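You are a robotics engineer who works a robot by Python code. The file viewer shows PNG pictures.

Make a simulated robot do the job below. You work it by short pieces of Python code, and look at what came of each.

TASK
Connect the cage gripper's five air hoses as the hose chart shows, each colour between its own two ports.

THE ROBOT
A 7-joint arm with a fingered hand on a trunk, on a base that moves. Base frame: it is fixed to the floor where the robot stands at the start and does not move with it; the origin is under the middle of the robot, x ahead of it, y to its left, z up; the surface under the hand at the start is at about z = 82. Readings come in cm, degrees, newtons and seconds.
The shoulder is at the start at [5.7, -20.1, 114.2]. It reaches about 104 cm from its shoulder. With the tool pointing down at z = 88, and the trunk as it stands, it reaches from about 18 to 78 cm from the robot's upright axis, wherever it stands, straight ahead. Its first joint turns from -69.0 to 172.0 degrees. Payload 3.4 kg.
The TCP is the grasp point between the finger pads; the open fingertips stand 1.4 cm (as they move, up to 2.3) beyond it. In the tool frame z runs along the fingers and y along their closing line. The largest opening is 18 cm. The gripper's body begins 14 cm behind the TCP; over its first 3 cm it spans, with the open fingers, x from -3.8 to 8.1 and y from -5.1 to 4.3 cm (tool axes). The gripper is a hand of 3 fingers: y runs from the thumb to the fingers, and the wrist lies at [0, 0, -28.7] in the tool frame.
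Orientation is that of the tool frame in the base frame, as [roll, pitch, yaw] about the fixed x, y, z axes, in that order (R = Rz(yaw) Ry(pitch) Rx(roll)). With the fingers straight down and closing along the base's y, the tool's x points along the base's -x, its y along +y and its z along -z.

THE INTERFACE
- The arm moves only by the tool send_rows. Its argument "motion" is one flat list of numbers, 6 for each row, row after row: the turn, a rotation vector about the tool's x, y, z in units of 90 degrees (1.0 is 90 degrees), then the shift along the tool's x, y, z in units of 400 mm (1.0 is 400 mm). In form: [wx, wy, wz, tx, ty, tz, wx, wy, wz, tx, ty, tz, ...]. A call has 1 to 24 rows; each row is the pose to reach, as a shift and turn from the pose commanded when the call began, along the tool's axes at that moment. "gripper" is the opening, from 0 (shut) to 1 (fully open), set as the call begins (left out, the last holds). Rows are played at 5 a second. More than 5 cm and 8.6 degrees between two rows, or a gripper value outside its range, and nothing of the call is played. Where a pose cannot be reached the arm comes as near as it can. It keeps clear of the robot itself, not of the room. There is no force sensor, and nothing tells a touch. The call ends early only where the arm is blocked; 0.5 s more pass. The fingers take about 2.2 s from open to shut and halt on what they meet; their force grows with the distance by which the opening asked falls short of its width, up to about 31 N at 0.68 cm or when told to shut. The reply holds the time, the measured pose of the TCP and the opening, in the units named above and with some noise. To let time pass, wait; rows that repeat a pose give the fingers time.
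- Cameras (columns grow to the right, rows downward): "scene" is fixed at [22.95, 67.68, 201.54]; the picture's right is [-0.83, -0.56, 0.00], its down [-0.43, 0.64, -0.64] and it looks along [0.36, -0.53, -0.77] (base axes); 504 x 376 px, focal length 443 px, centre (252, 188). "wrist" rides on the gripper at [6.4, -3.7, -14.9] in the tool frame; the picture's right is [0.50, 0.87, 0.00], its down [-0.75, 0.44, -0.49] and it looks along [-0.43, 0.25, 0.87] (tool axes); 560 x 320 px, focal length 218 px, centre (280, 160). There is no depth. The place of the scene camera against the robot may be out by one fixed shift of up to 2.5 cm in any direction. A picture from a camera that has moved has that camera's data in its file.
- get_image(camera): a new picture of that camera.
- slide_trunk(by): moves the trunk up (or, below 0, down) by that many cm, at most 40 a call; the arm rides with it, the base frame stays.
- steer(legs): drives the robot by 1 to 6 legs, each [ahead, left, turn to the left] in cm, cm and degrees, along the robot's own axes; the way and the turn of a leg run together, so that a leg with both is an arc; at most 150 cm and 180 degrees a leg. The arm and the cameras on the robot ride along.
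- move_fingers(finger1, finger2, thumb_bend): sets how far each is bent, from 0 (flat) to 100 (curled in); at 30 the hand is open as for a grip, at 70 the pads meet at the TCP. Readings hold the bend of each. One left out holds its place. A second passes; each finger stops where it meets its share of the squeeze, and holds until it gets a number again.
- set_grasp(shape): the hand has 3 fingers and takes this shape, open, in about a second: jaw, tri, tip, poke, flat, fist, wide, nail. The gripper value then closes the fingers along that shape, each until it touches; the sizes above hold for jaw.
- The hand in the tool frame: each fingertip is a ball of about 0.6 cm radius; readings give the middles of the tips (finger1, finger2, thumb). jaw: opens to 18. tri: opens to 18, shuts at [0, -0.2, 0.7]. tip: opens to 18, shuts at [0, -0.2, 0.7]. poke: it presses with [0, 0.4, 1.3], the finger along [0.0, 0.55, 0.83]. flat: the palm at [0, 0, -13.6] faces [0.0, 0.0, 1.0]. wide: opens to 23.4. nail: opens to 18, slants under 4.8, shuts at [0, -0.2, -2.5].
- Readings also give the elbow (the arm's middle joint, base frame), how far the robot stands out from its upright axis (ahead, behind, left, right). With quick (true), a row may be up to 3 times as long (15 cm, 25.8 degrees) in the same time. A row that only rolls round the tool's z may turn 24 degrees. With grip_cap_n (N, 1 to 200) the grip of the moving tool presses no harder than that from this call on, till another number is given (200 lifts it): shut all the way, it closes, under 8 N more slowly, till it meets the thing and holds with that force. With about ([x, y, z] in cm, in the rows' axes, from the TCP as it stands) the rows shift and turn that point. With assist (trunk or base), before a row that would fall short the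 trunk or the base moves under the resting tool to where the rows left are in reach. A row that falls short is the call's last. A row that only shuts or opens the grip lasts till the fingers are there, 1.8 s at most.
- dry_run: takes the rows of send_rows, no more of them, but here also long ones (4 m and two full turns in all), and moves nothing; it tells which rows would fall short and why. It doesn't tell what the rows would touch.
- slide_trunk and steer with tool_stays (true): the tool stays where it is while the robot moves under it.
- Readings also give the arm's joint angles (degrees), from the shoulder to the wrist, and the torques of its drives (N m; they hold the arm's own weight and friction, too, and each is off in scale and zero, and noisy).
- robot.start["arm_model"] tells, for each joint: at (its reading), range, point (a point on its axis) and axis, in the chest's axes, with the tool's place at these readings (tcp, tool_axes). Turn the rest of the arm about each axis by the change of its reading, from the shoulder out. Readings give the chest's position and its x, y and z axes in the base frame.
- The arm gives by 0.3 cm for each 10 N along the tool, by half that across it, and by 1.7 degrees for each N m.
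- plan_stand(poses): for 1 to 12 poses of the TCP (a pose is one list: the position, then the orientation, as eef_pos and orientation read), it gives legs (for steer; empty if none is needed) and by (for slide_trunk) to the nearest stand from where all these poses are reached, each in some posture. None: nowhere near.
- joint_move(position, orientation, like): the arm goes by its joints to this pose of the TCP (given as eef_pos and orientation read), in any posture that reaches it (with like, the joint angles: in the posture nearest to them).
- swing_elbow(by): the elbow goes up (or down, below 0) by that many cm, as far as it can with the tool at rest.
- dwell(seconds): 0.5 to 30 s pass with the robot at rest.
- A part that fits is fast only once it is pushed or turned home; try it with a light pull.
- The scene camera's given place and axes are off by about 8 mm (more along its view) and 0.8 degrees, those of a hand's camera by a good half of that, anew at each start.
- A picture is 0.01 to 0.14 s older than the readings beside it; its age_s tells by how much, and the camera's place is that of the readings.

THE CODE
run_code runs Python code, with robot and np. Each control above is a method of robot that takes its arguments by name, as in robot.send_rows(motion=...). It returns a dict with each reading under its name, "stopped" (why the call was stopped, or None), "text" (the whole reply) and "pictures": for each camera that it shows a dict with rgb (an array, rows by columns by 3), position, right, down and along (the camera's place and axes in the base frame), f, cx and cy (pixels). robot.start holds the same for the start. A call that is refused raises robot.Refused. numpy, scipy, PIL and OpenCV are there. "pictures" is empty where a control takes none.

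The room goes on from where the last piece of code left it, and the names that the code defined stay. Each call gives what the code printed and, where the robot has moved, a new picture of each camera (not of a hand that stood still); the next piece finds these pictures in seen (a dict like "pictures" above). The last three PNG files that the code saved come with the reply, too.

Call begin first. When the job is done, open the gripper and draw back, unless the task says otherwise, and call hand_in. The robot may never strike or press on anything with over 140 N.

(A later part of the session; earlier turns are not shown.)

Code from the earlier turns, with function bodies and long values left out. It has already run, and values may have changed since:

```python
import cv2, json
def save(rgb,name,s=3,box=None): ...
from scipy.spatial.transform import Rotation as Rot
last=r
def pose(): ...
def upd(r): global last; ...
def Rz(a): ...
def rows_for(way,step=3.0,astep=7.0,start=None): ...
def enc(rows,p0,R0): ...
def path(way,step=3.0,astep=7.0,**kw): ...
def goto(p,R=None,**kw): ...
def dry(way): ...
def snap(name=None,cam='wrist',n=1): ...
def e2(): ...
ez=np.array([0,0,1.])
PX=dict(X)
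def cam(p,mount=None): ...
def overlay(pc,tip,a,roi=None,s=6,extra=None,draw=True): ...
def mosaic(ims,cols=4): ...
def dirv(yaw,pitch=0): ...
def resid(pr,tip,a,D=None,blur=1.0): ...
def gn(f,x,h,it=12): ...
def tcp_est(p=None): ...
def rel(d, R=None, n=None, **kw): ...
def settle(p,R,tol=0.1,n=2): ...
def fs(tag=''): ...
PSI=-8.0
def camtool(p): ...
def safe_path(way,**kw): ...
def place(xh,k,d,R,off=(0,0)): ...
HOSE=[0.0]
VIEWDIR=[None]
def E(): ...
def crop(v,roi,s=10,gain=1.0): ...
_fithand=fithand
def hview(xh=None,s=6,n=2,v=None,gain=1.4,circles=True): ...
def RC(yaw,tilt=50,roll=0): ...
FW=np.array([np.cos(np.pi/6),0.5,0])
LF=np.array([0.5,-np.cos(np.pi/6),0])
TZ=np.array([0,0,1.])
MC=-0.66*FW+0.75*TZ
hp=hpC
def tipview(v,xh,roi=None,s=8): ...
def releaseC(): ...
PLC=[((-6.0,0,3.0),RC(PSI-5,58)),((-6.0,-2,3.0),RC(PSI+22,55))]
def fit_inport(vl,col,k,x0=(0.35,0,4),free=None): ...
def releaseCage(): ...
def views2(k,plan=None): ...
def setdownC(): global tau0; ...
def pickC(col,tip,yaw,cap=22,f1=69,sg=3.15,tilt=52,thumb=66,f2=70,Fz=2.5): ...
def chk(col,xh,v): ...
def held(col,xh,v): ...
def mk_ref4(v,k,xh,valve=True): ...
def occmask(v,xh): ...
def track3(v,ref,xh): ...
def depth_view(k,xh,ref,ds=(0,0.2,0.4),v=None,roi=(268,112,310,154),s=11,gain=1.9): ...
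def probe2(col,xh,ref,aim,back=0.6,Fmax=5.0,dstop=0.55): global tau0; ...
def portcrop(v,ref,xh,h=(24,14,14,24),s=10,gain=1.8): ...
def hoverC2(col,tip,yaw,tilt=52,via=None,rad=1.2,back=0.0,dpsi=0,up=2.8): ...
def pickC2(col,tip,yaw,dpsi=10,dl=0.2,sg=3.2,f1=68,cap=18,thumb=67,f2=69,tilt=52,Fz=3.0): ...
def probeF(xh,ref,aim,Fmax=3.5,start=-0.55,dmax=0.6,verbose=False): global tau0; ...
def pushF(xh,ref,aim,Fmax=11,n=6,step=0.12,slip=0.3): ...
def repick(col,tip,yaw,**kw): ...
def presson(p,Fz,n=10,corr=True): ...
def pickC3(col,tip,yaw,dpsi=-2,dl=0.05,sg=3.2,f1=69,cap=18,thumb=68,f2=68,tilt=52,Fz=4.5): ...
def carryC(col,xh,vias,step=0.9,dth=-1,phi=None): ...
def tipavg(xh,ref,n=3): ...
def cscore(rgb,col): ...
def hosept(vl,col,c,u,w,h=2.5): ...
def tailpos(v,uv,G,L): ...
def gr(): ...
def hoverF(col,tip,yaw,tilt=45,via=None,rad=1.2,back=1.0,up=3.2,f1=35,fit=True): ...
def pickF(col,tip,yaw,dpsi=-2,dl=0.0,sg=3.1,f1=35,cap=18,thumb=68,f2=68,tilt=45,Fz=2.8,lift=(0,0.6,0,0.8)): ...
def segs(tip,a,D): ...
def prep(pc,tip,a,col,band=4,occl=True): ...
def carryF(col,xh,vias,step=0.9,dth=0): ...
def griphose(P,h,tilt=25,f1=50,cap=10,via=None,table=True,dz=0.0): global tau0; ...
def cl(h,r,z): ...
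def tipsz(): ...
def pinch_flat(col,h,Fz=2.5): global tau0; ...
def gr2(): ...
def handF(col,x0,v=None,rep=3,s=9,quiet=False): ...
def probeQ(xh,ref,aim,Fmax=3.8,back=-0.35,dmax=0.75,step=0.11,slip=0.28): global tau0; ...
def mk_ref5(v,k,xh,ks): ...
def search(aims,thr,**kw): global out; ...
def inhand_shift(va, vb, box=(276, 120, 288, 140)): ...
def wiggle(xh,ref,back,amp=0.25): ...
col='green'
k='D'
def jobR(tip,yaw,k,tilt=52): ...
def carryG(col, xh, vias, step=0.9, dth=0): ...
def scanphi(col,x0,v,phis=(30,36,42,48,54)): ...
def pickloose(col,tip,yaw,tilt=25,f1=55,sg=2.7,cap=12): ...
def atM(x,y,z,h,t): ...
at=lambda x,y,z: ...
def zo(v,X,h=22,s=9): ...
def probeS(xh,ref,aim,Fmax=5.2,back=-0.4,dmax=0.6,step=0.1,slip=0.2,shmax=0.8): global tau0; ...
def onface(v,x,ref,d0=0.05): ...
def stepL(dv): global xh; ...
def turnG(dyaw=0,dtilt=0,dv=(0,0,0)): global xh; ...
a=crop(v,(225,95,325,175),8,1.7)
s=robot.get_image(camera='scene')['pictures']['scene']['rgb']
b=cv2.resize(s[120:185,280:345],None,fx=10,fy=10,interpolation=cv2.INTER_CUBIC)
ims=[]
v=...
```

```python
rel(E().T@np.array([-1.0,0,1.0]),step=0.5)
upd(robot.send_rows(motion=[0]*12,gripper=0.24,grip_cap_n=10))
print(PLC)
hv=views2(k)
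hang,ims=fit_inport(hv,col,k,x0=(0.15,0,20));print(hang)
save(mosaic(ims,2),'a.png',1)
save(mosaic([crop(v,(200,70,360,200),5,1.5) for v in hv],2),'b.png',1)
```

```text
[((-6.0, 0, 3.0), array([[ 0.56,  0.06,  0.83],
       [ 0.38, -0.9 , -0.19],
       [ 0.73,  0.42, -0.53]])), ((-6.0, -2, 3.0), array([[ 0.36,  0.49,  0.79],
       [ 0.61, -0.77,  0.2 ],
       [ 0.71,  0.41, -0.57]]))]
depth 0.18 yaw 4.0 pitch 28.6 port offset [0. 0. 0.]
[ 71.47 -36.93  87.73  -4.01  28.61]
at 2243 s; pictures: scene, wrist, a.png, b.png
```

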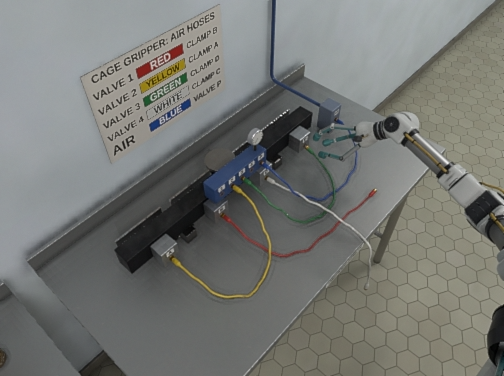

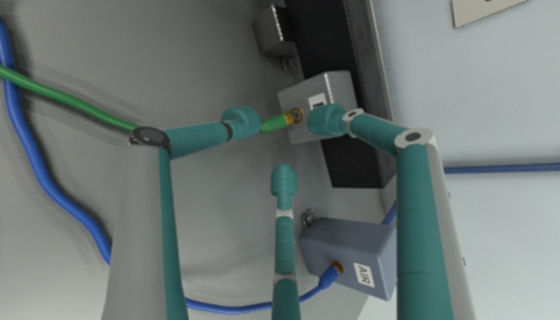

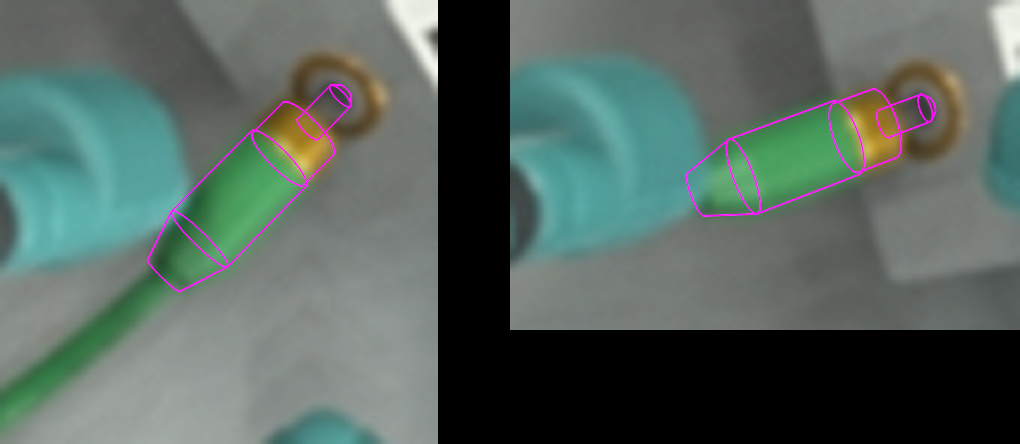

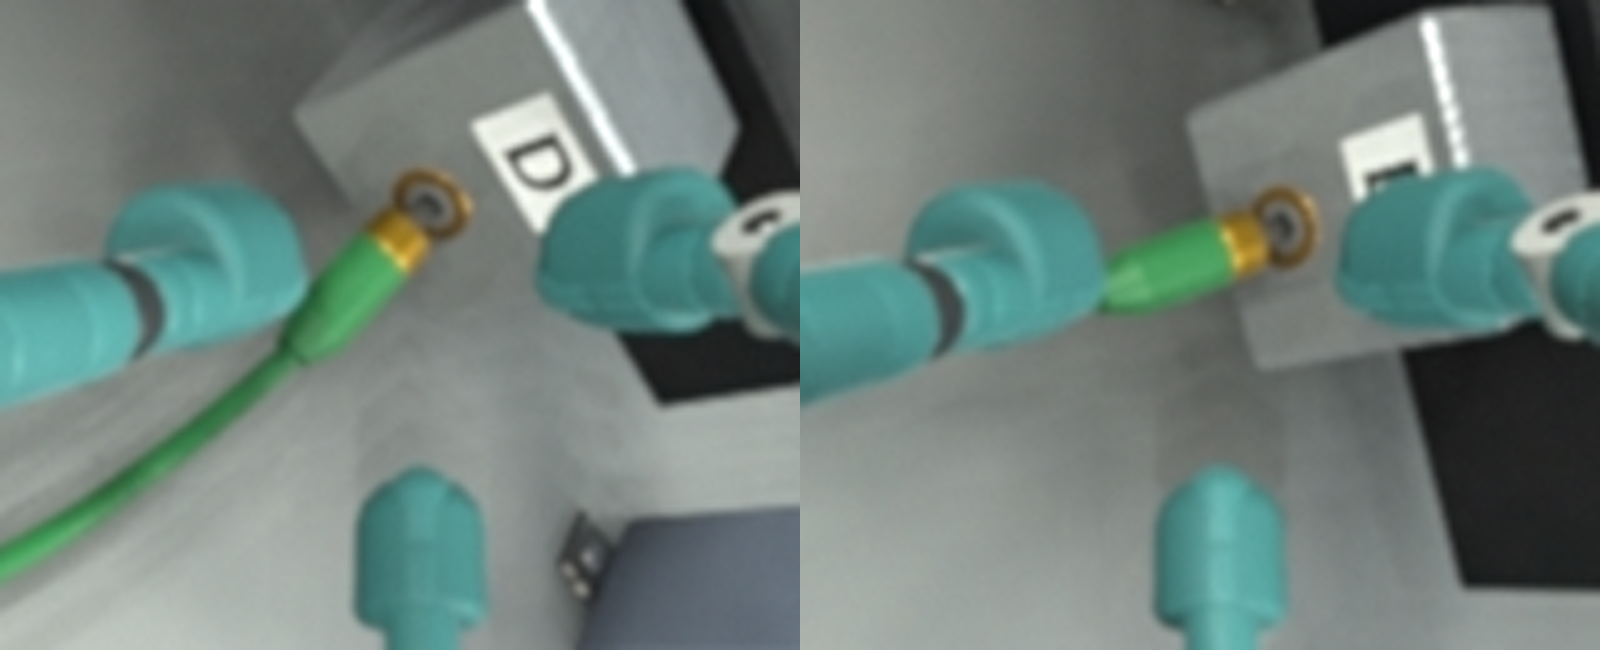

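```python
VC=np.array([-0.43,-0.25,0.71])
def prad(s): return np.interp(s,[3.66,4.53],[0.62,0.33])
def Vpose(H,yawp,theta,s,hgap,R,dep=0.18):
    a=dirv(yawp,theta);n=ez*np.cos(np.radians(theta))-dirv(yawp)*np.sin(np.radians(theta))
    h=np.sqrt((0.6+prad(s))**2-0.757)
    return H+a*(dep-s)-n*(h+hgap)-R@VC
H=PX[k].copy();RV=RC(PSI,67)
pV=Vpose(H,hang[3],hang[4],4.1,0.35,RV);print(pV,dry([(pV+[-0.5,0,4],RV),(pV,RV)]))
upd(robot.move_fingers(finger1=58,finger2=62,thumb_bend=62))
safe_path([(pV+[-1,0,4.5],RV),(pV+[0,0,3.2],RV)],step=1.0,astep=4);print(settle(pV+[0,0,3.2],RV,n=1))
v1=snap(n=4)
goto(pV+[0,0,2.0],RV,step=0.5);print(settle(pV+[0,0,2.0],RV,n=2));v2=snap(n=4)
hang2,ims=fit_inport(hv+[v1,v2],col,k,x0=(0.18,4,28));print(hang2)
save(mosaic(ims[2:]+[hview(v=v2)],3),'a.png',1)
```

```text
[ 67.89 -36.65  85.64] every row is in reach
fingertips at the last pose, as now bent (base frame): [[69.5, -37.0, 88.0], [67.6, -39.2, 84.2], [68.3, -34.4, 84.2]]
[-0.08 -0.14 -0.07]
[ 0.14  0.06 -0.07]
depth 0.15 yaw 5.2 pitch 28.1 port offset [0. 0. 0.]
[ 71.44 -36.92  87.71  -2.77  28.12]
at 2249 s; pictures: scene, wrist, a.png
```

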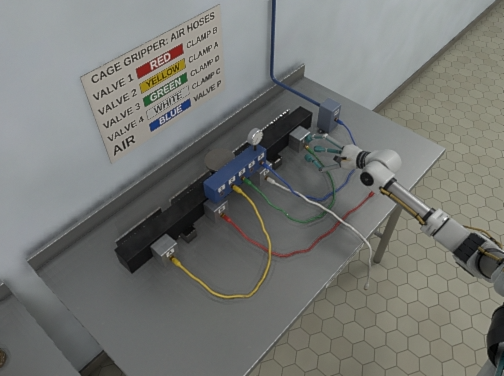

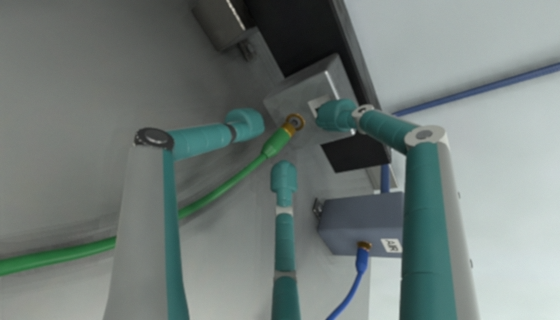

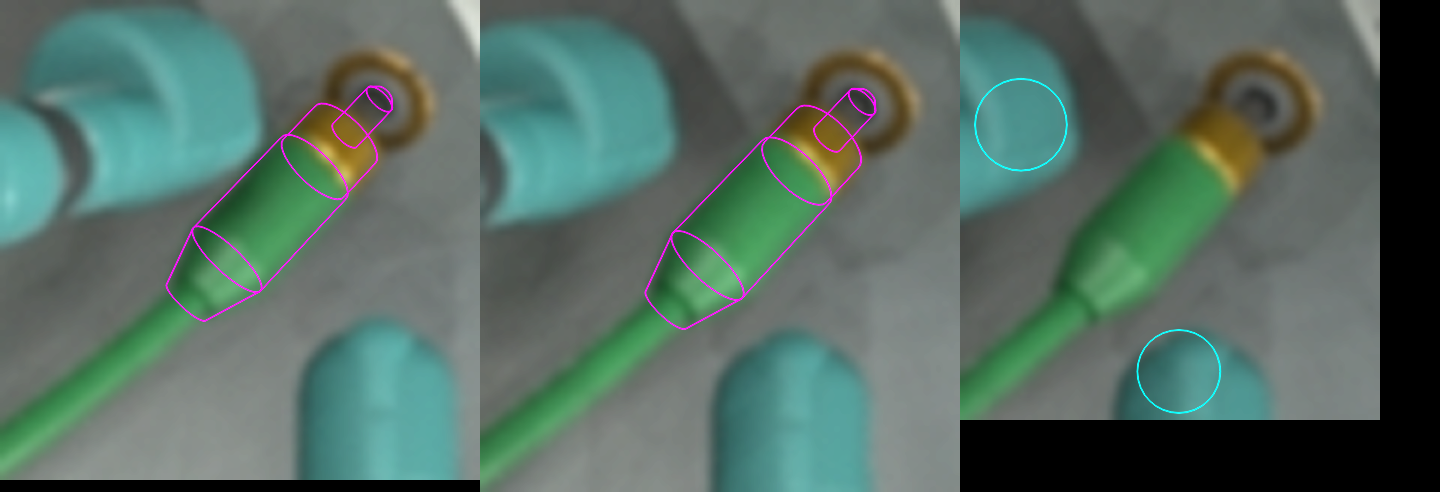

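```python
def plug_tool(v,hang,freeang=False):
    # plug pose in tool frame from one picture, world prior
    pc=cam(v)
    def each(x):
        a=dirv(hang[3]+x[4],hang[4]+x[5]);t=hang[:3]+x[:3]
        VIEWDIR[0]=(t-pc['position'])/np.linalg.norm(t-pc['position']);HOSE[0]=x[3];return t,a
    x=np.zeros(6);wa=0.01 if freeang else 3
    for b in (7,5,4):
        pr=prep(pc,*each(x),col,band=b)
        x,r=gn(lambda x:np.concatenate([resid(pr,*each(x)),x[:3]*3,[x[3]/100],x[4:]*wa]),x,[.03]*3+[2,.7,.7])
    t,a=each(x);im=np.clip(overlay(pc,t,a,(245,100,335,180),s=6).astype(float)*1.4,0,255).astype(np.uint8);HOSE[0]=0;VIEWDIR[0]=None
    pe,Re=tcp_est(v);return t,a,pe,Re,x,im
def Vrel(v,hang,**kw):
    t,a,pe,Re,x,im=plug_tool(v,hang,**kw);X=pe+Re@VC-t
    l=np.cross(ez,a);l/=np.linalg.norm(l);n=np.cross(a,l)
    print('V at s %.2f left %.2f below %.2f'%(-X@a,X@l,-X@n),'| offset',E()@x[:3],'ang',x[4:]);return np.array([-X@a,X@l,-X@n]),im
hang=hang2;pV=Vpose(H,hang[3],hang[4],4.1,0.35,RV,dep=0.15)
goto(pV+[0,0,1.0],RV,step=0.4);print(settle(pV+[0,0,1.0],RV,n=1));q,im1=Vrel(snap(n=4),hang)
goto(pV,RV,step=0.4);print(settle(pV,RV,n=2));q,im2=Vrel(snap(n=4),hang)
save(mosaic([im1,im2,hview()],3),'a.png',1)
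```

```text
[-0.15 -0.07  0.09]
V at s 3.78 left -0.03 below -0.10 | offset [ 0.09 -0.05 -0.01] ang [ 0.03 -0.01]
[ 0.05 -0.   -0.05]
V at s 4.12 left 0.14 below 1.01 | offset [ 0.07 -0.13 -0.01] ang [ 0.04 -0.02]
at 2252 s; pictures: scene, wrist, a.png
```

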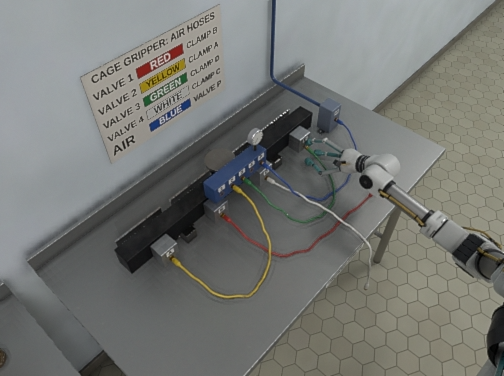

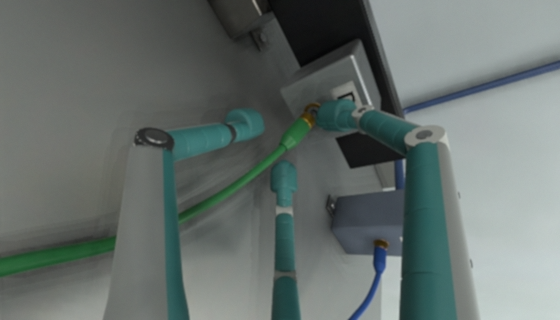

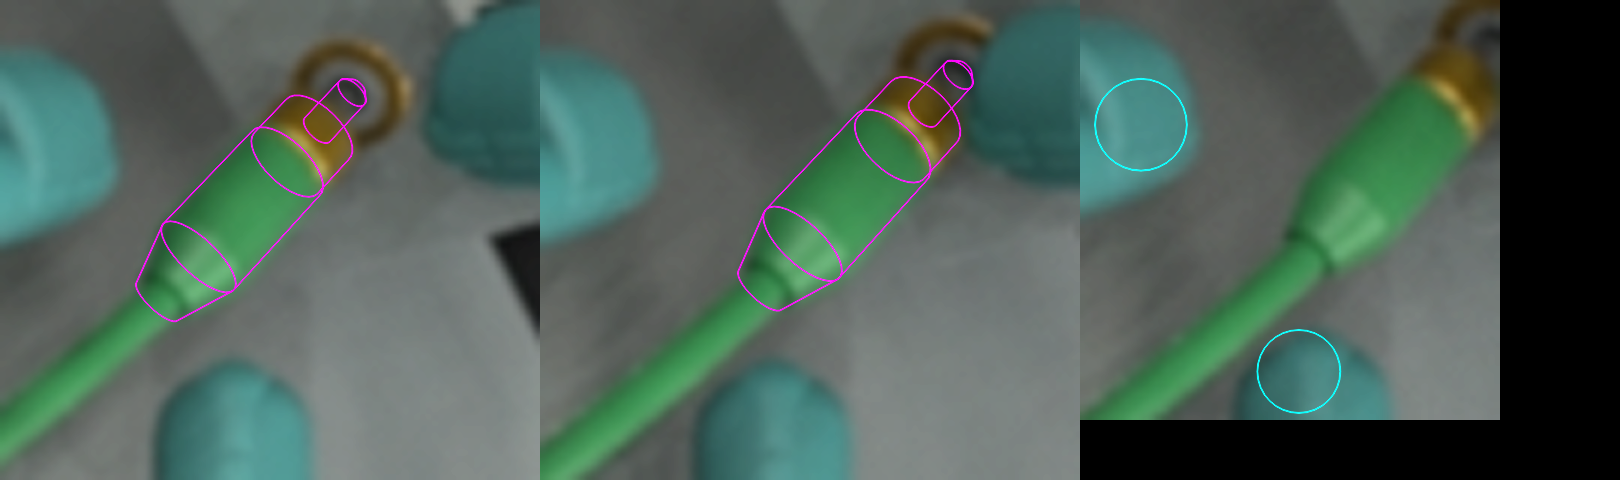

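```python
rel(-0.1*e2());upd(robot.send_rows(motion=[0]*6,grip_cap_n=5));ims=[]
for b in (65.5,67.3,68.4):
    upd(robot.move_fingers(finger2=b,thumb_bend=b));fs();q,im=Vrel(snap(n=4),hang);ims.append(im)
save(mosaic(ims,3),'a.png',1)
```

```text
[67.98, -36.8, 85.62] [57.0, 65.0, 65.0] [[3.14, 1.87, 0.69], [-1.43, 0.91, 0.79], [0.02, -1.81, 0.76]] 3.23 F [12.12 -5.33 -3.14]
V at s 4.13 left -0.03 below 1.02 | offset [ 0.08 -0.09 -0.03] ang [ 0.05 -0.02]
 [67.98, -36.79, 85.61] [57.0, 67.0, 67.0] [[3.14, 1.87, 0.69], [-1.09, 0.65, 0.89], [0.07, -1.28, 0.86]] 2.85 F [11.55 -4.89 -2.83]
V at s 4.11 left -0.03 below 1.05 | offset [ 0.05 -0.09 -0.03] ang [ 0.05 -0.03]
 [67.98, -36.79, 85.62] [57.0, 68.0, 68.0] [[3.14, 1.87, 0.69], [-1.0, 0.63, 0.84], [0.03, -1.12, 0.77]] 2.71 F [13.14 -5.54 -3.59]
V at s 4.11 left -0.04 below 1.05 | offset [ 0.04 -0.08 -0.02] ang [ 0.04 -0.02]
at 2256 s; pictures: scene, wrist, a.png
```

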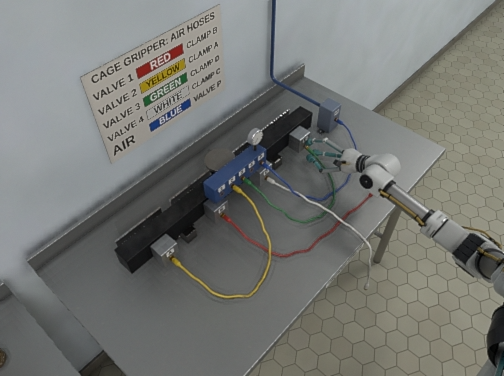

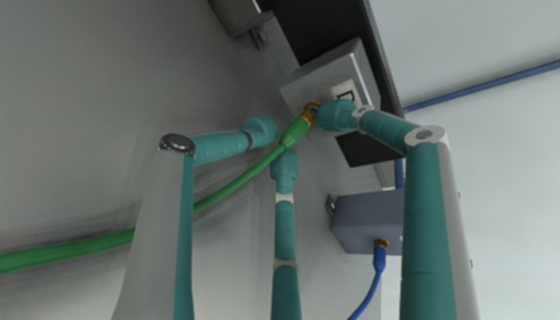

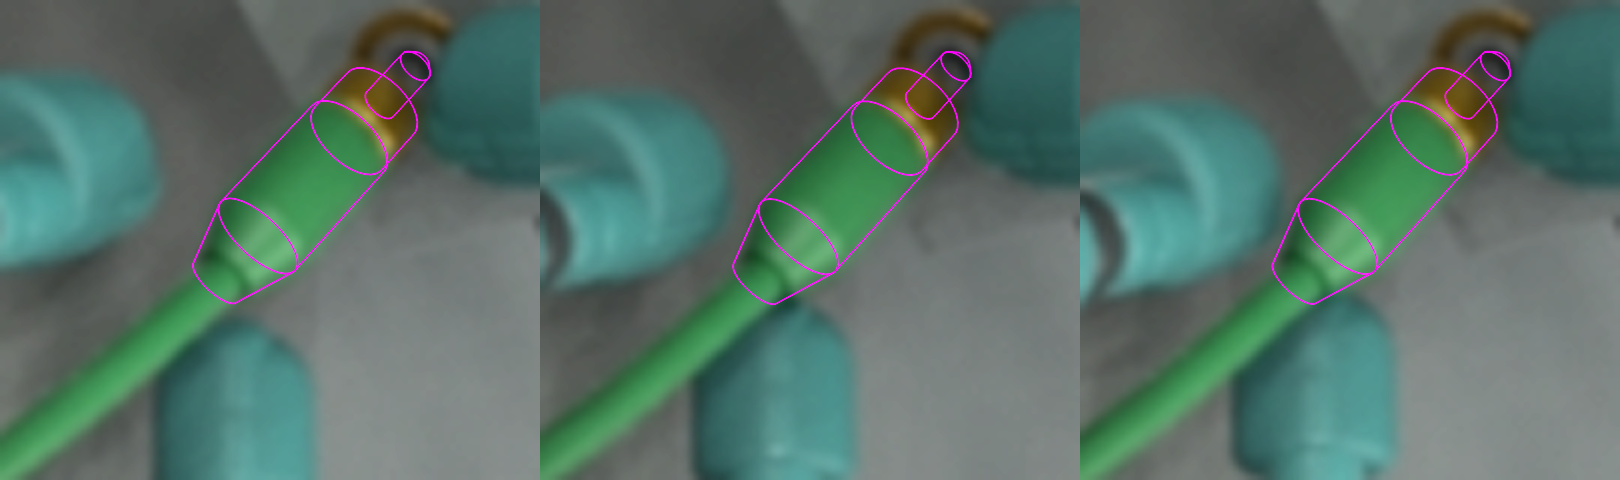

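```python
upd(robot.move_fingers(finger2=69.2,thumb_bend=69.2));fs()
T=np.array(last['fingertips']);VC=(T[1]+T[2])/2;HD=np.linalg.norm(T[1]-T[2])/2;print(VC,HD)
def Vpt(H,yawp,theta,s,hgap,dep=0.15):
    a=dirv(yawp,theta);n=ez*np.cos(np.radians(theta))-dirv(yawp)*np.sin(np.radians(theta))
    h=np.sqrt((0.6+prad(s))**2-HD**2)
    return H+a*(dep-s)-n*(h+hgap)
H=PX[k]+E().T@np.array([0.05,-0.09,-0.02])
def hangfit(v,hang):
    # pitch, yaw and depth with the tip kept at the hole (seen in the same picture)
    pc=cam(v)
    def each(x):
        a=dirv(hang[3]+x[4],hang[4]+x[5]);t=H+a*0.15+x[:3]
        VIEWDIR[0]=(t-pc['position'])/np.linalg.norm(t-pc['position']);HOSE[0]=x[3];return t,a
    x=np.zeros(6)
    for b in (8,6,4):
        pr=prep(pc,*each(x),col,band=b)
        x,r=gn(lambda x:np.concatenate([resid(pr,*each(x)),x[:3]*8,[x[3]/100],x[4:]*0.01]),x,[.03]*3+[2,.7,.7])
    t,a=each(x);im=np.clip(overlay(pc,t,a,(250,100,330,170),s=5).astype(float)*1.4,0,255).astype(np.uint8);HOSE[0]=0;VIEWDIR[0]=None
    pe,Re=tcp_est(v);X=pe+Re@VC-t;l=np.cross(ez,a);l/=np.linalg.norm(l);n=np.cross(a,l)
    h2=np.r_[t,hang[3]+x[4],hang[4]+x[5]]
    print('yaw %.1f pitch %.1f'%(h2[3]-PSI,h2[4]),'tip',E()@(t-H),'V at s %.2f left %.2f below %.2f'%(-X@a,X@l,-X@n));return h2,im
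ims=[];cur=Vpt(H,hang[3],28.1,4.1,0);pe,Re=tcp_est();cur=pe+Re@VC
for th,s in [(28.1,4.1),(25,4.03),(22,3.97)]:
    tgt=Vpt(H,hang[3],th,s,0);rel(tgt-cur,step=0.15);cur=tgt
    hang,im=hangfit(snap(n=4),hang);ims.append(im)
save(mosaic(ims,4),'a.png',1)
```

```text
[67.98, -36.79, 85.61] [57.0, 69.0, 70.0] [[3.14, 1.87, 0.69], [-0.68, 0.47, 0.77], [-0.05, -0.93, 0.8]] 2.55 F [11.98 -4.92 -2.91]
[-0.37 -0.23  0.79] 0.7677564718060017
yaw 8.0 pitch 28.7 tip [0.13 0.06 0.05] V at s 4.25 left 0.05 below 0.63
yaw 6.1 pitch 18.7 tip [0.15 0.02 0.08] V at s 4.00 left -0.13 below 1.12
yaw 6.8 pitch 17.6 tip [0.15 0.05 0.03] V at s 4.01 left -0.09 below 1.05
at 2259 s; pictures: scene, wrist, a.png
```

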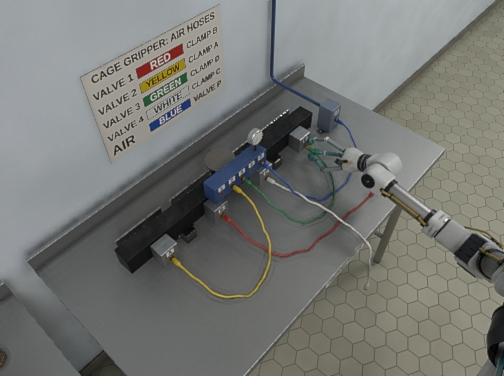

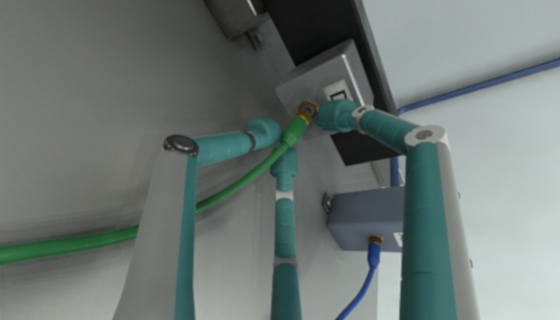

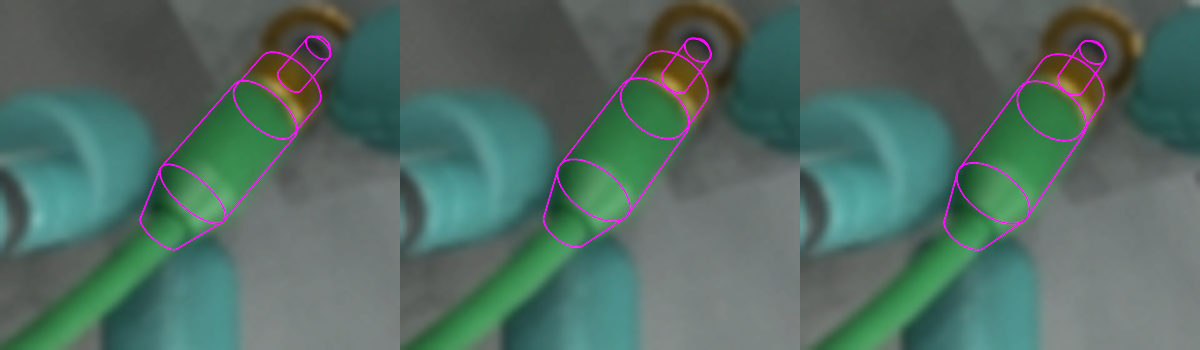

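```python
def arcstep(dth,dyaw,fwd=0.03):
    global hang
    pe,Re=tcp_est();X=pe+Re@VC-H;a=dirv(hang[3],hang[4]);l=np.cross(ez,a);l/=np.linalg.norm(l)
    Q=Rz(dyaw)@Rot.from_rotvec(-l*np.radians(dth)).as_matrix()
    rel(Q@X-X+fwd*(Q@a),step=0.15)
    hang=hang+np.r_[0,0,0,dyaw,dth]
    hang,im=hangfit(snap(n=4),hang);ims.append(im)
ims=[]
for i in range(3): arcstep(-3.5,-1.3,0.04)
save(mosaic(ims,4),'a.png',1)
```

```text
yaw 4.0 pitch 15.1 tip [0.15 0.06 0.02] V at s 3.96 left -0.13 below 0.94
yaw 1.5 pitch 9.5 tip [0.16 0.05 0.03] V at s 3.78 left -0.22 below 1.12
yaw -0.0 pitch 7.5 tip [ 0.16  0.1  -0.06] V at s 3.71 left -0.20 below 0.96
at 2263 s; pictures: scene, wrist, a.png
```

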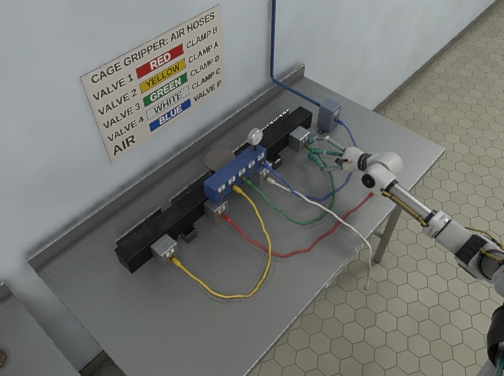

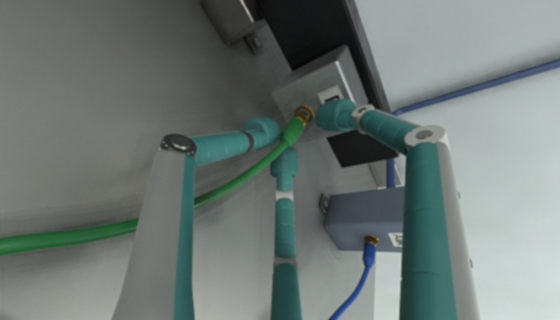

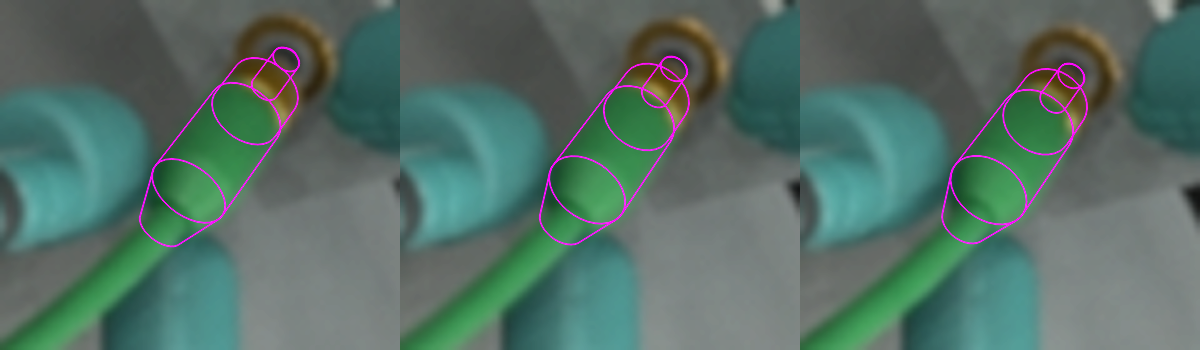

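```python
ims=[]
for i in range(7):
    arcstep(4.0,0.3,0.04)
save(mosaic(ims,4),'a.png',1)
```

```text
yaw 2.2 pitch 9.4 tip [0.15 0.05 0.03] V at s 3.75 left -0.14 below 1.06
yaw 2.7 pitch 26.0 tip [ 0.   -0.54  0.27] V at s 3.84 left 0.41 below 0.58
yaw -1.1 pitch 23.4 tip [ 0.03 -0.52  0.27] V at s 3.66 left 0.24 below 0.81
yaw -1.5 pitch 25.9 tip [-0.02 -0.48  0.25] V at s 3.61 left 0.19 below 0.96
yaw 6.0 pitch 41.5 tip [-0.04 -0.44  0.24] V at s 3.79 left 0.52 below 0.43
yaw 2.4 pitch 36.3 tip [-0.02 -0.43  0.15] V at s 3.64 left 0.44 below 0.68
yaw 11.4 pitch 47.9 tip [-0.08 -0.43  0.17] V at s 3.49 left 0.61 below 0.38
at 2269 s; pictures: scene, wrist, a.png
```

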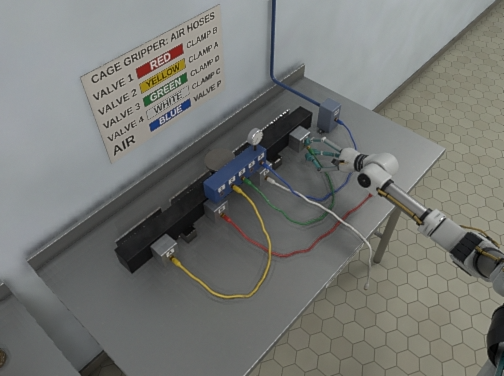

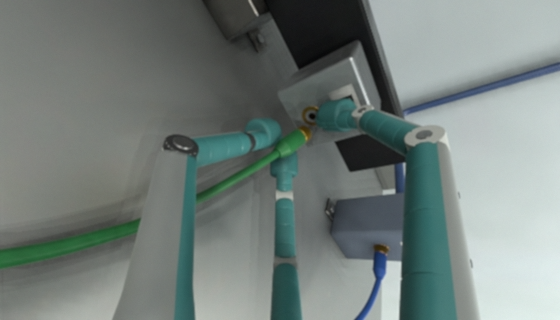

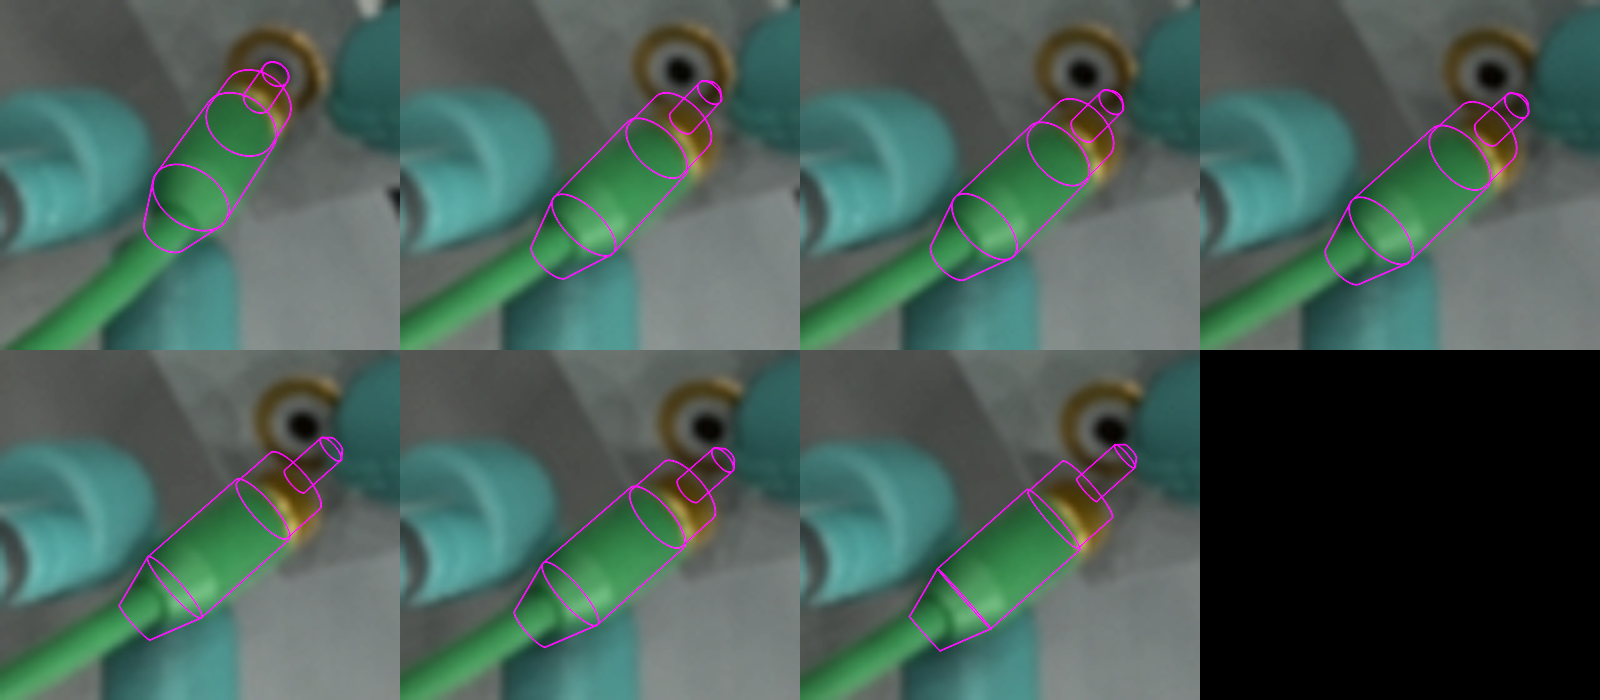

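```python
v=snap(n=8)
def freefit(v,t0,yaw0,p0,wt=2,roi=(250,100,330,175)):
    pc=cam(v)
    def each(x):
        a=dirv(yaw0+x[4],p0+x[5]);t=t0+x[:3]
        VIEWDIR[0]=(t-pc['position'])/np.linalg.norm(t-pc['position']);HOSE[0]=x[3];return t,a
    x=np.zeros(6)
    for b in (10,8,6,4):
        pr=prep(pc,*each(x),col,band=b)
        x,r=gn(lambda x:np.concatenate([resid(pr,*each(x)),x[:3]*wt*np.array([1,0.2,0.2]),[x[3]/100],x[4:]*0.005]),x,[.03]*3+[2,.7,.7])
    t,a=each(x);im=np.clip(overlay(pc,t,a,roi,s=7).astype(float)*1.4,0,255).astype(np.uint8);HOSE[0]=0;VIEWDIR[0]=None
    pe,Re=tcp_est(v);X=pe+Re@VC-t;l=np.cross(ez,a);l/=np.linalg.norm(l);n=np.cross(a,l)
    h2=np.r_[t,yaw0+x[4],p0+x[5]]
    print('yaw %.1f pitch %.1f'%(h2[3]-PSI,h2[4]),'tip',E()@(t-H),'V at s %.2f left %.2f below %.2f'%(-X@a,X@l,-X@n),'res %.4f'%r[:-6].std());return h2,im
ims=[]
for d0 in (0,0.3):
    h2,im=freefit(v,H+E().T@np.array([d0,-1.0,-0.2]),PSI-8,22);ims.append(im)
s=robot.get_image(camera='scene')['pictures']['scene']['rgb']
ims.append(cv2.resize(s[125:180,285:340],None,fx=9.5,fy=9.5,interpolation=cv2.INTER_CUBIC))
save(mosaic(ims,3),'a.png',1)
```

```text
yaw -10.1 pitch 21.1 tip [ 0.03 -0.99 -0.54] V at s 2.95 left 0.34 below 1.15 res 0.0680
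yaw -9.6 pitch 22.5 tip [ 0.21 -1.06 -0.6 ] V at s 3.13 left 0.41 below 0.95 res 0.0679
at 2269 s; pictures: a.png
```

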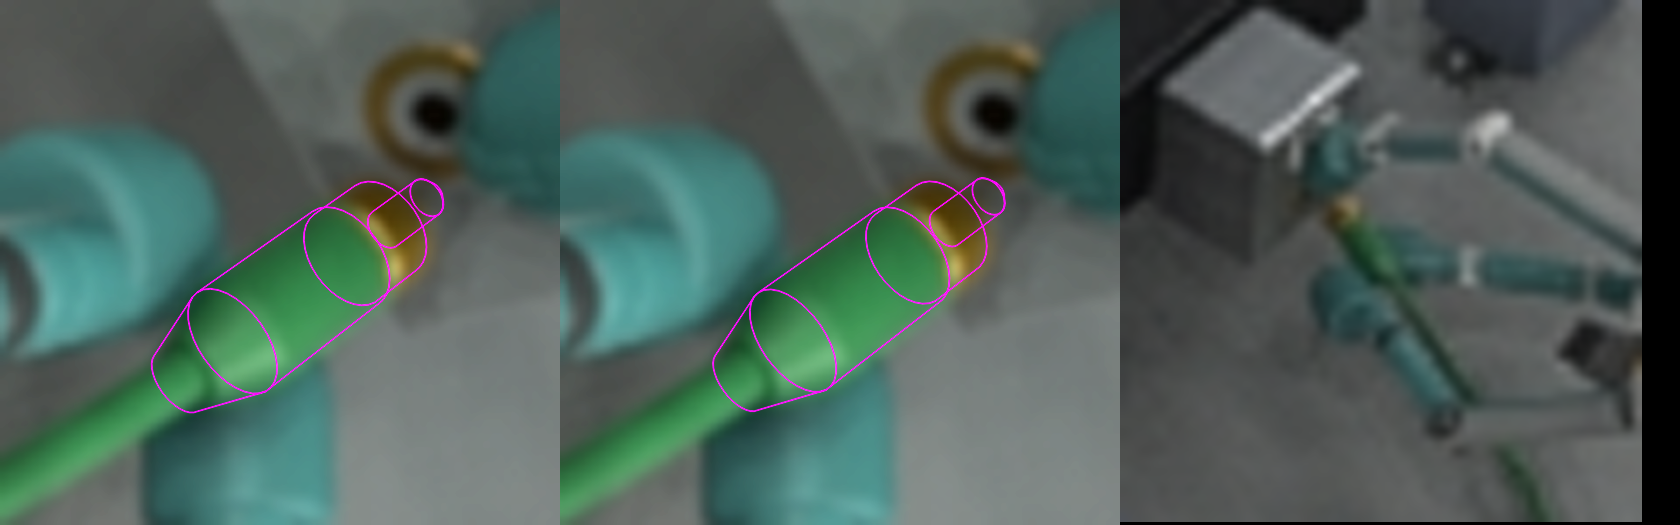

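```python
ims=[]
def moveV(dv=(0,0,0),dyaw=0,droll=0,dtilt=0,fit=True):
    global h2
    p0,R0=pose();a=dirv(h2[3]);l=np.cross(ez,a)
    Q=Rz(dyaw)@Rot.from_rotvec(a*np.radians(droll)-l*np.radians(dtilt)).as_matrix();G=R0@VC
    dw=E().T@np.array(dv,float)
    rows=rows_for([(p0+G-Q@G+dw,Q@R0)],step=0.2,astep=1.5);upd(robot.send_rows(motion=enc(rows,p0,R0)))
    v=snap(n=5);h2,im=freefit(v,h2[:3]+dw*[1,1,0.3],h2[3],h2[4],wt=0.5);ims.append(im);return v
for i in range(3):
    v=moveV((-0.2,-0.15,0.4),dyaw=-2.5,droll=-4)
save(mosaic(ims,3),'a.png',1)
```

```text
yaw -3.9 pitch 23.8 tip [ 0.29 -0.87 -0.4 ] V at s 3.28 left 0.32 below 0.68 res 0.0712
yaw -5.1 pitch 21.5 tip [ 0.18 -0.93 -0.14] V at s 3.27 left 0.12 below 0.72 res 0.0753
yaw -5.2 pitch 22.3 tip [ 0.16 -1.06  0.41] V at s 3.48 left 0.26 below 0.64 res 0.0713
at 2273 s; pictures: scene, wrist, a.png
```

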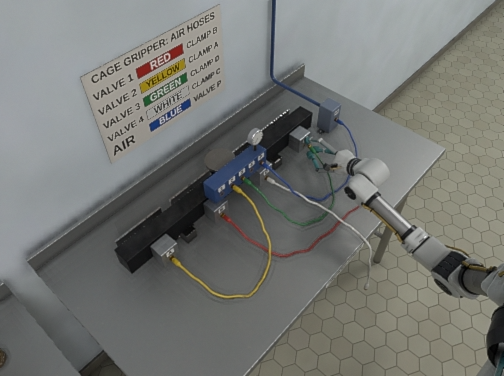

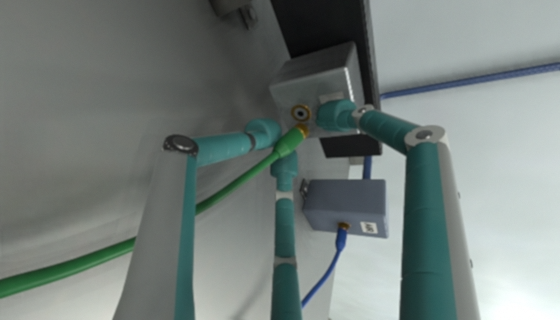

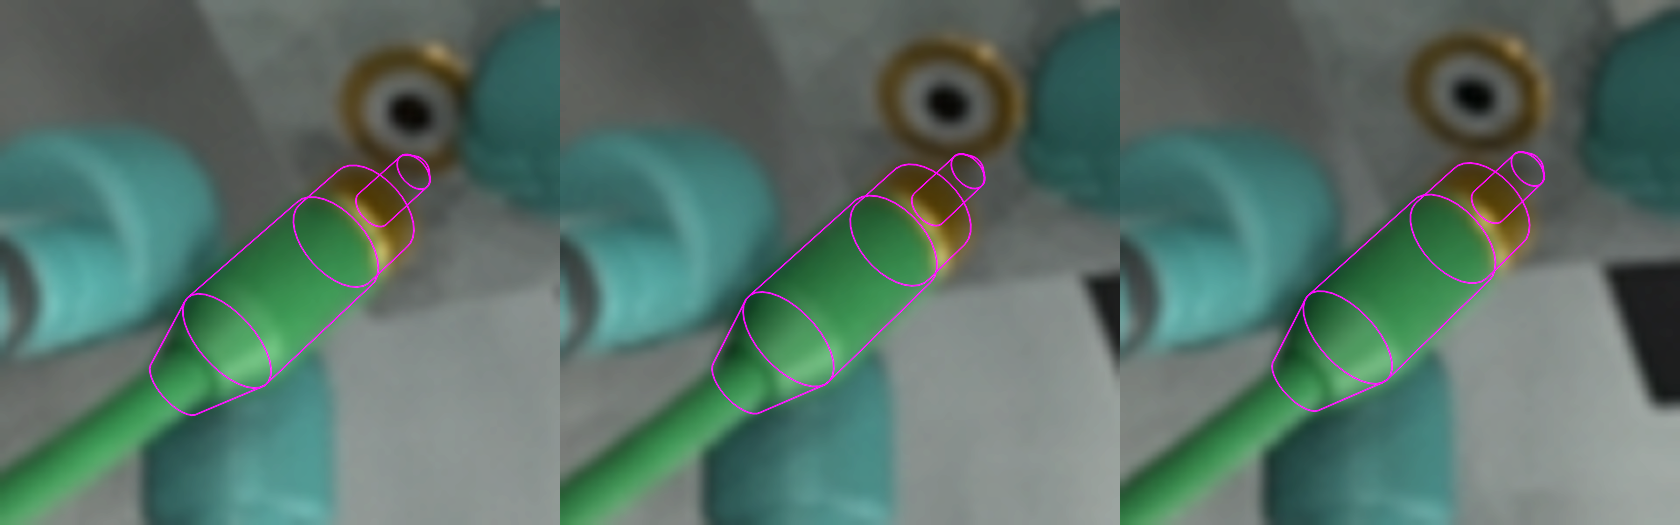

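```python
ims=[]
v=moveV((-1.0,0,0.3))
def inhand(v,x0,pri=(0.3,0.15,0.5,30,30)):
    x=np.array(x0,float)
    for r in range(3): x,sd=_fithand(v,col,x,x[:5].copy() if r==0 else x0[:5],list(pri))
    return x,sd
def world2hand(h2,v):
    pe,Re=tcp_est(v);t=Re.T@(h2[:3]-pe);a=Re.T@dirv(h2[3],h2[4])
    ps=np.degrees(np.arcsin(a@LF));ph=np.degrees(np.arctan2(a@TZ,a@FW));up=FW*np.sin(np.radians(ph))-TZ*np.cos(np.radians(ph))
    f=FW*np.cos(np.radians(ph))+TZ*np.sin(np.radians(ph));s=(t-MC)@f/(a@f);G=t-a*s-MC
    return np.array([G@LF,G@up,s,ps,ph,0])
xh=world2hand(h2,v);print(xh)
upd(robot.send_rows(motion=[0]*6,grip_cap_n=6))
ims=[]
for b in (60,62,63.2):
    upd(robot.move_fingers(finger1=b));v=snap(n=5);xh,sd=inhand(v,xh);print(b,xh,sd,np.array(last['fingertips']).ravel());ims.append(tipview(v,xh,(250,100,330,175),s=7))
save(mosaic(ims,3),'a.png',1)
```

```text
yaw -6.9 pitch 24.3 tip [-1.05 -1.18  0.56] V at s 3.36 left 0.19 below 0.54 res 0.0600
[-0.25  0.62  3.53 -4.26 42.26  0.  ]
60 [-0.37  0.63  3.71 -4.4  42.35 -4.35] 0.06255890476062377 [ 2.52  1.53  0.64 -0.73  0.47  0.72  0.05 -0.8   0.72]
62 [-0.34  0.59  3.63 -5.64 46.5  -4.59] 0.06384753891546327 [ 2.1   1.33  0.6  -0.76  0.37  0.7   0.05 -0.8   0.72]
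63.2 [-0.21  0.43  3.37 -8.84 49.23 -7.08] 0.0645188519323525 [ 1.68  1.06  0.71 -0.98  0.14  0.73  0.01 -0.89  0.68]
at 2279 s; pictures: scene, wrist, a.png
```

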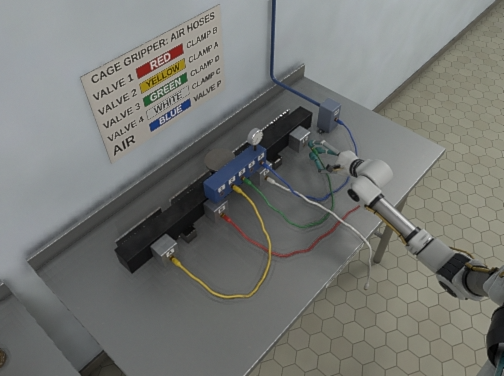

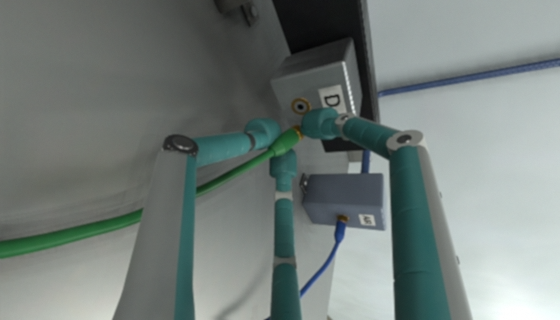

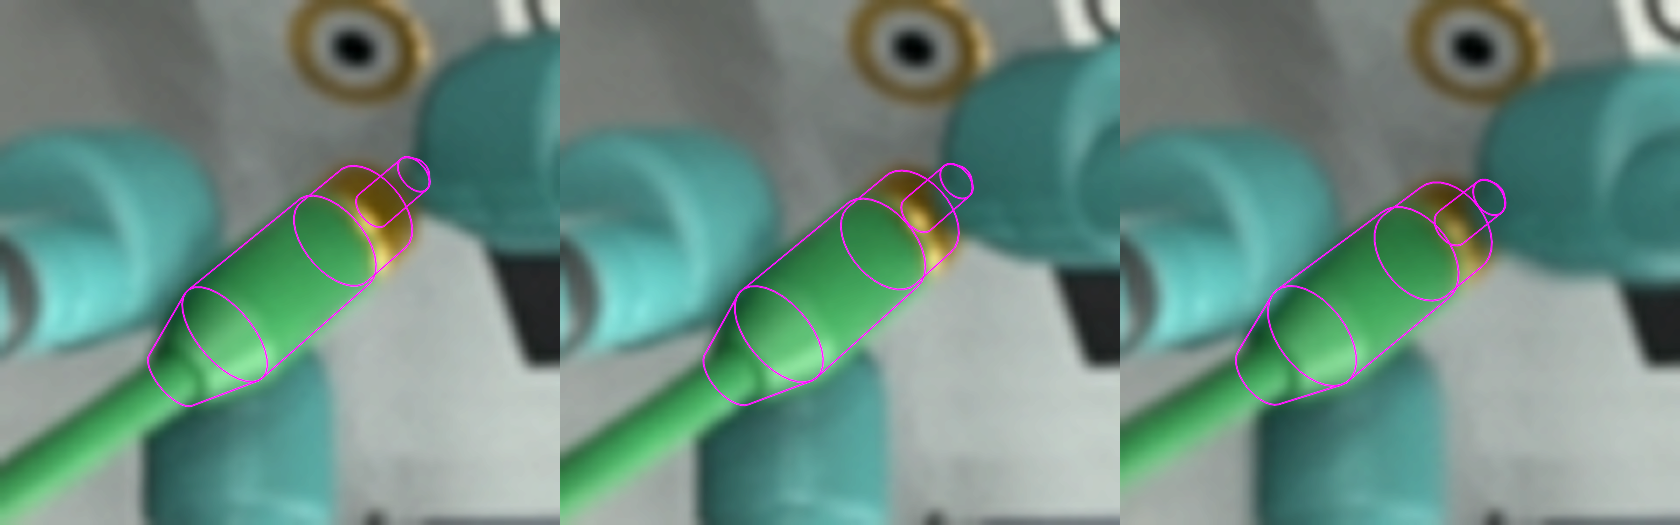

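```python
def cdist(x,T=None):
    T=np.array(last['fingertips']) if T is None else T;t,a=hp(x);D=T-t;s=-D@a
    return np.linalg.norm(D+np.outer(s,a),axis=1)-np.array([prad(q) for q in s])-0.6,s
print(cdist(xh))
pe,Re=tcp_est();G=pe+Re@MC
R=RC(PSI-xh[3]-3,58);p,R=place(xh,k,3.2,R,off=(-0.3,0.1));print(p,pe,dry([(p,R)]))
path([(p,R)],step=0.4,astep=2.0);v=snap(n=8);xh,sd=inhand(v,xh);print(xh,sd,np.array(last['fingertips']).ravel(),cdist(xh))
save(tipview(v,xh,(250,90,330,170),s=8),'a.png',1)
```

```text
(array([ 0.42, -0.57, -0.2 ]), array([1.71, 3.4 , 3.43]))
[ 64.62 -35.91  87.76] [ 66.95 -36.85  87.01] every row is in reach
fingertips at the last pose, as now bent (base frame): [[66.3, -35.9, 89.2], [65.0, -36.6, 86.9], [65.0, -35.1, 87.0]]
[ -0.     0.51   3.42 -11.07  41.83  -5.63] 0.06269417467266676 [ 1.9   1.09  0.69 -0.69  0.35  0.84  0.01 -0.89  0.68] (array([ 0.27, -0.5 , -0.37]), array([1.38, 3.07, 3.45]))
at 2281 s; pictures: scene, wrist, a.png
```

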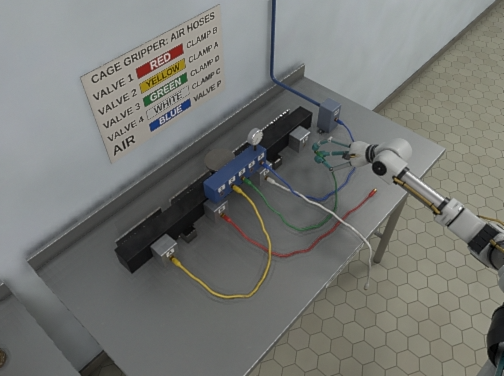

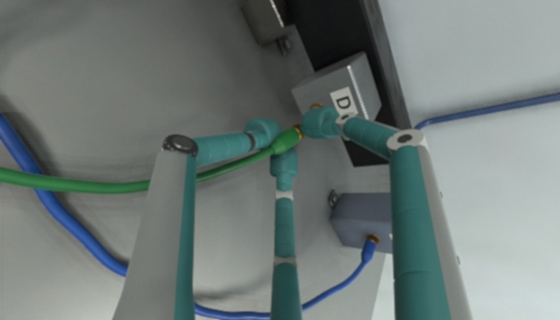

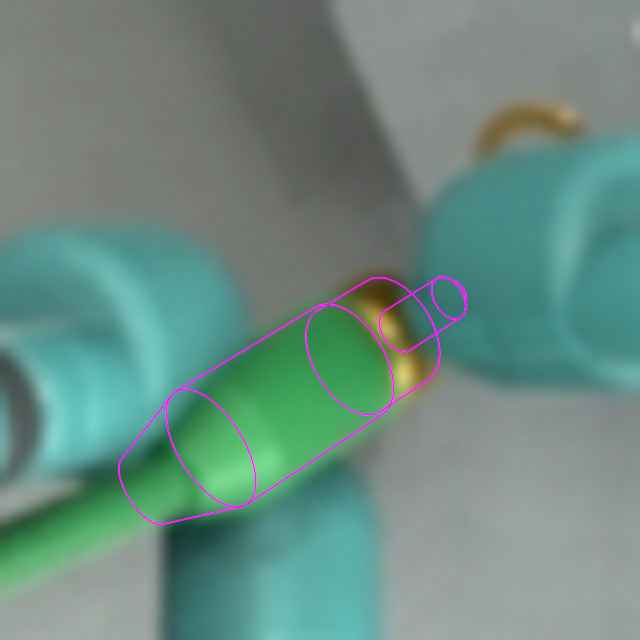

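```python
def fitcon(v,x0,w=(3,6,6),give=0.03):
    pc=camtool(v);x=np.array(x0,float);T=np.array(v['tips'])
    VIEWDIR[0]=np.array([0,0,1.])-pc['position'];VIEWDIR[0]/=np.linalg.norm(VIEWDIR[0])
    def f(x):
        HOSE[0]=x[5];return np.r_[resid(pr,*hp(x)),(cdist(x,T)[0]+give)*np.array(w),x[5]/100]
    for b in (8,6,5,4):
        HOSE[0]=x[5];pr=prep(pc,*hp(x),col,band=b)
        x,r=gn(f,x,[.03,.03,.04,0.7,0.7,2])
    HOSE[0]=0;VIEWDIR[0]=None
    return x,np.sqrt((r[:-4]**2).mean())
ims=[]
for w in ((0,8,8),(8,8,8)):
    x,sd=fitcon(v,xh+[0,0.4,-0.3,0,3,0],w);print(x,sd,cdist(x));ims.append(tipview(v,x,(250,90,330,170),s=8))
save(mosaic(ims,2),'a.png',1)
```

```text
[  0.16   1.14   2.89 -13.91  51.76  -5.7 ] 0.06292418199004171 (array([-0.05,  0.02, -0.11]), array([1.18, 2.48, 2.95]))
[  0.15   1.14   2.87 -13.92  52.66  -6.65] 0.06325016042182519 (array([-0.03,  0.02, -0.11]), array([1.21, 2.47, 2.94]))
at 2281 s; pictures: a.png
```

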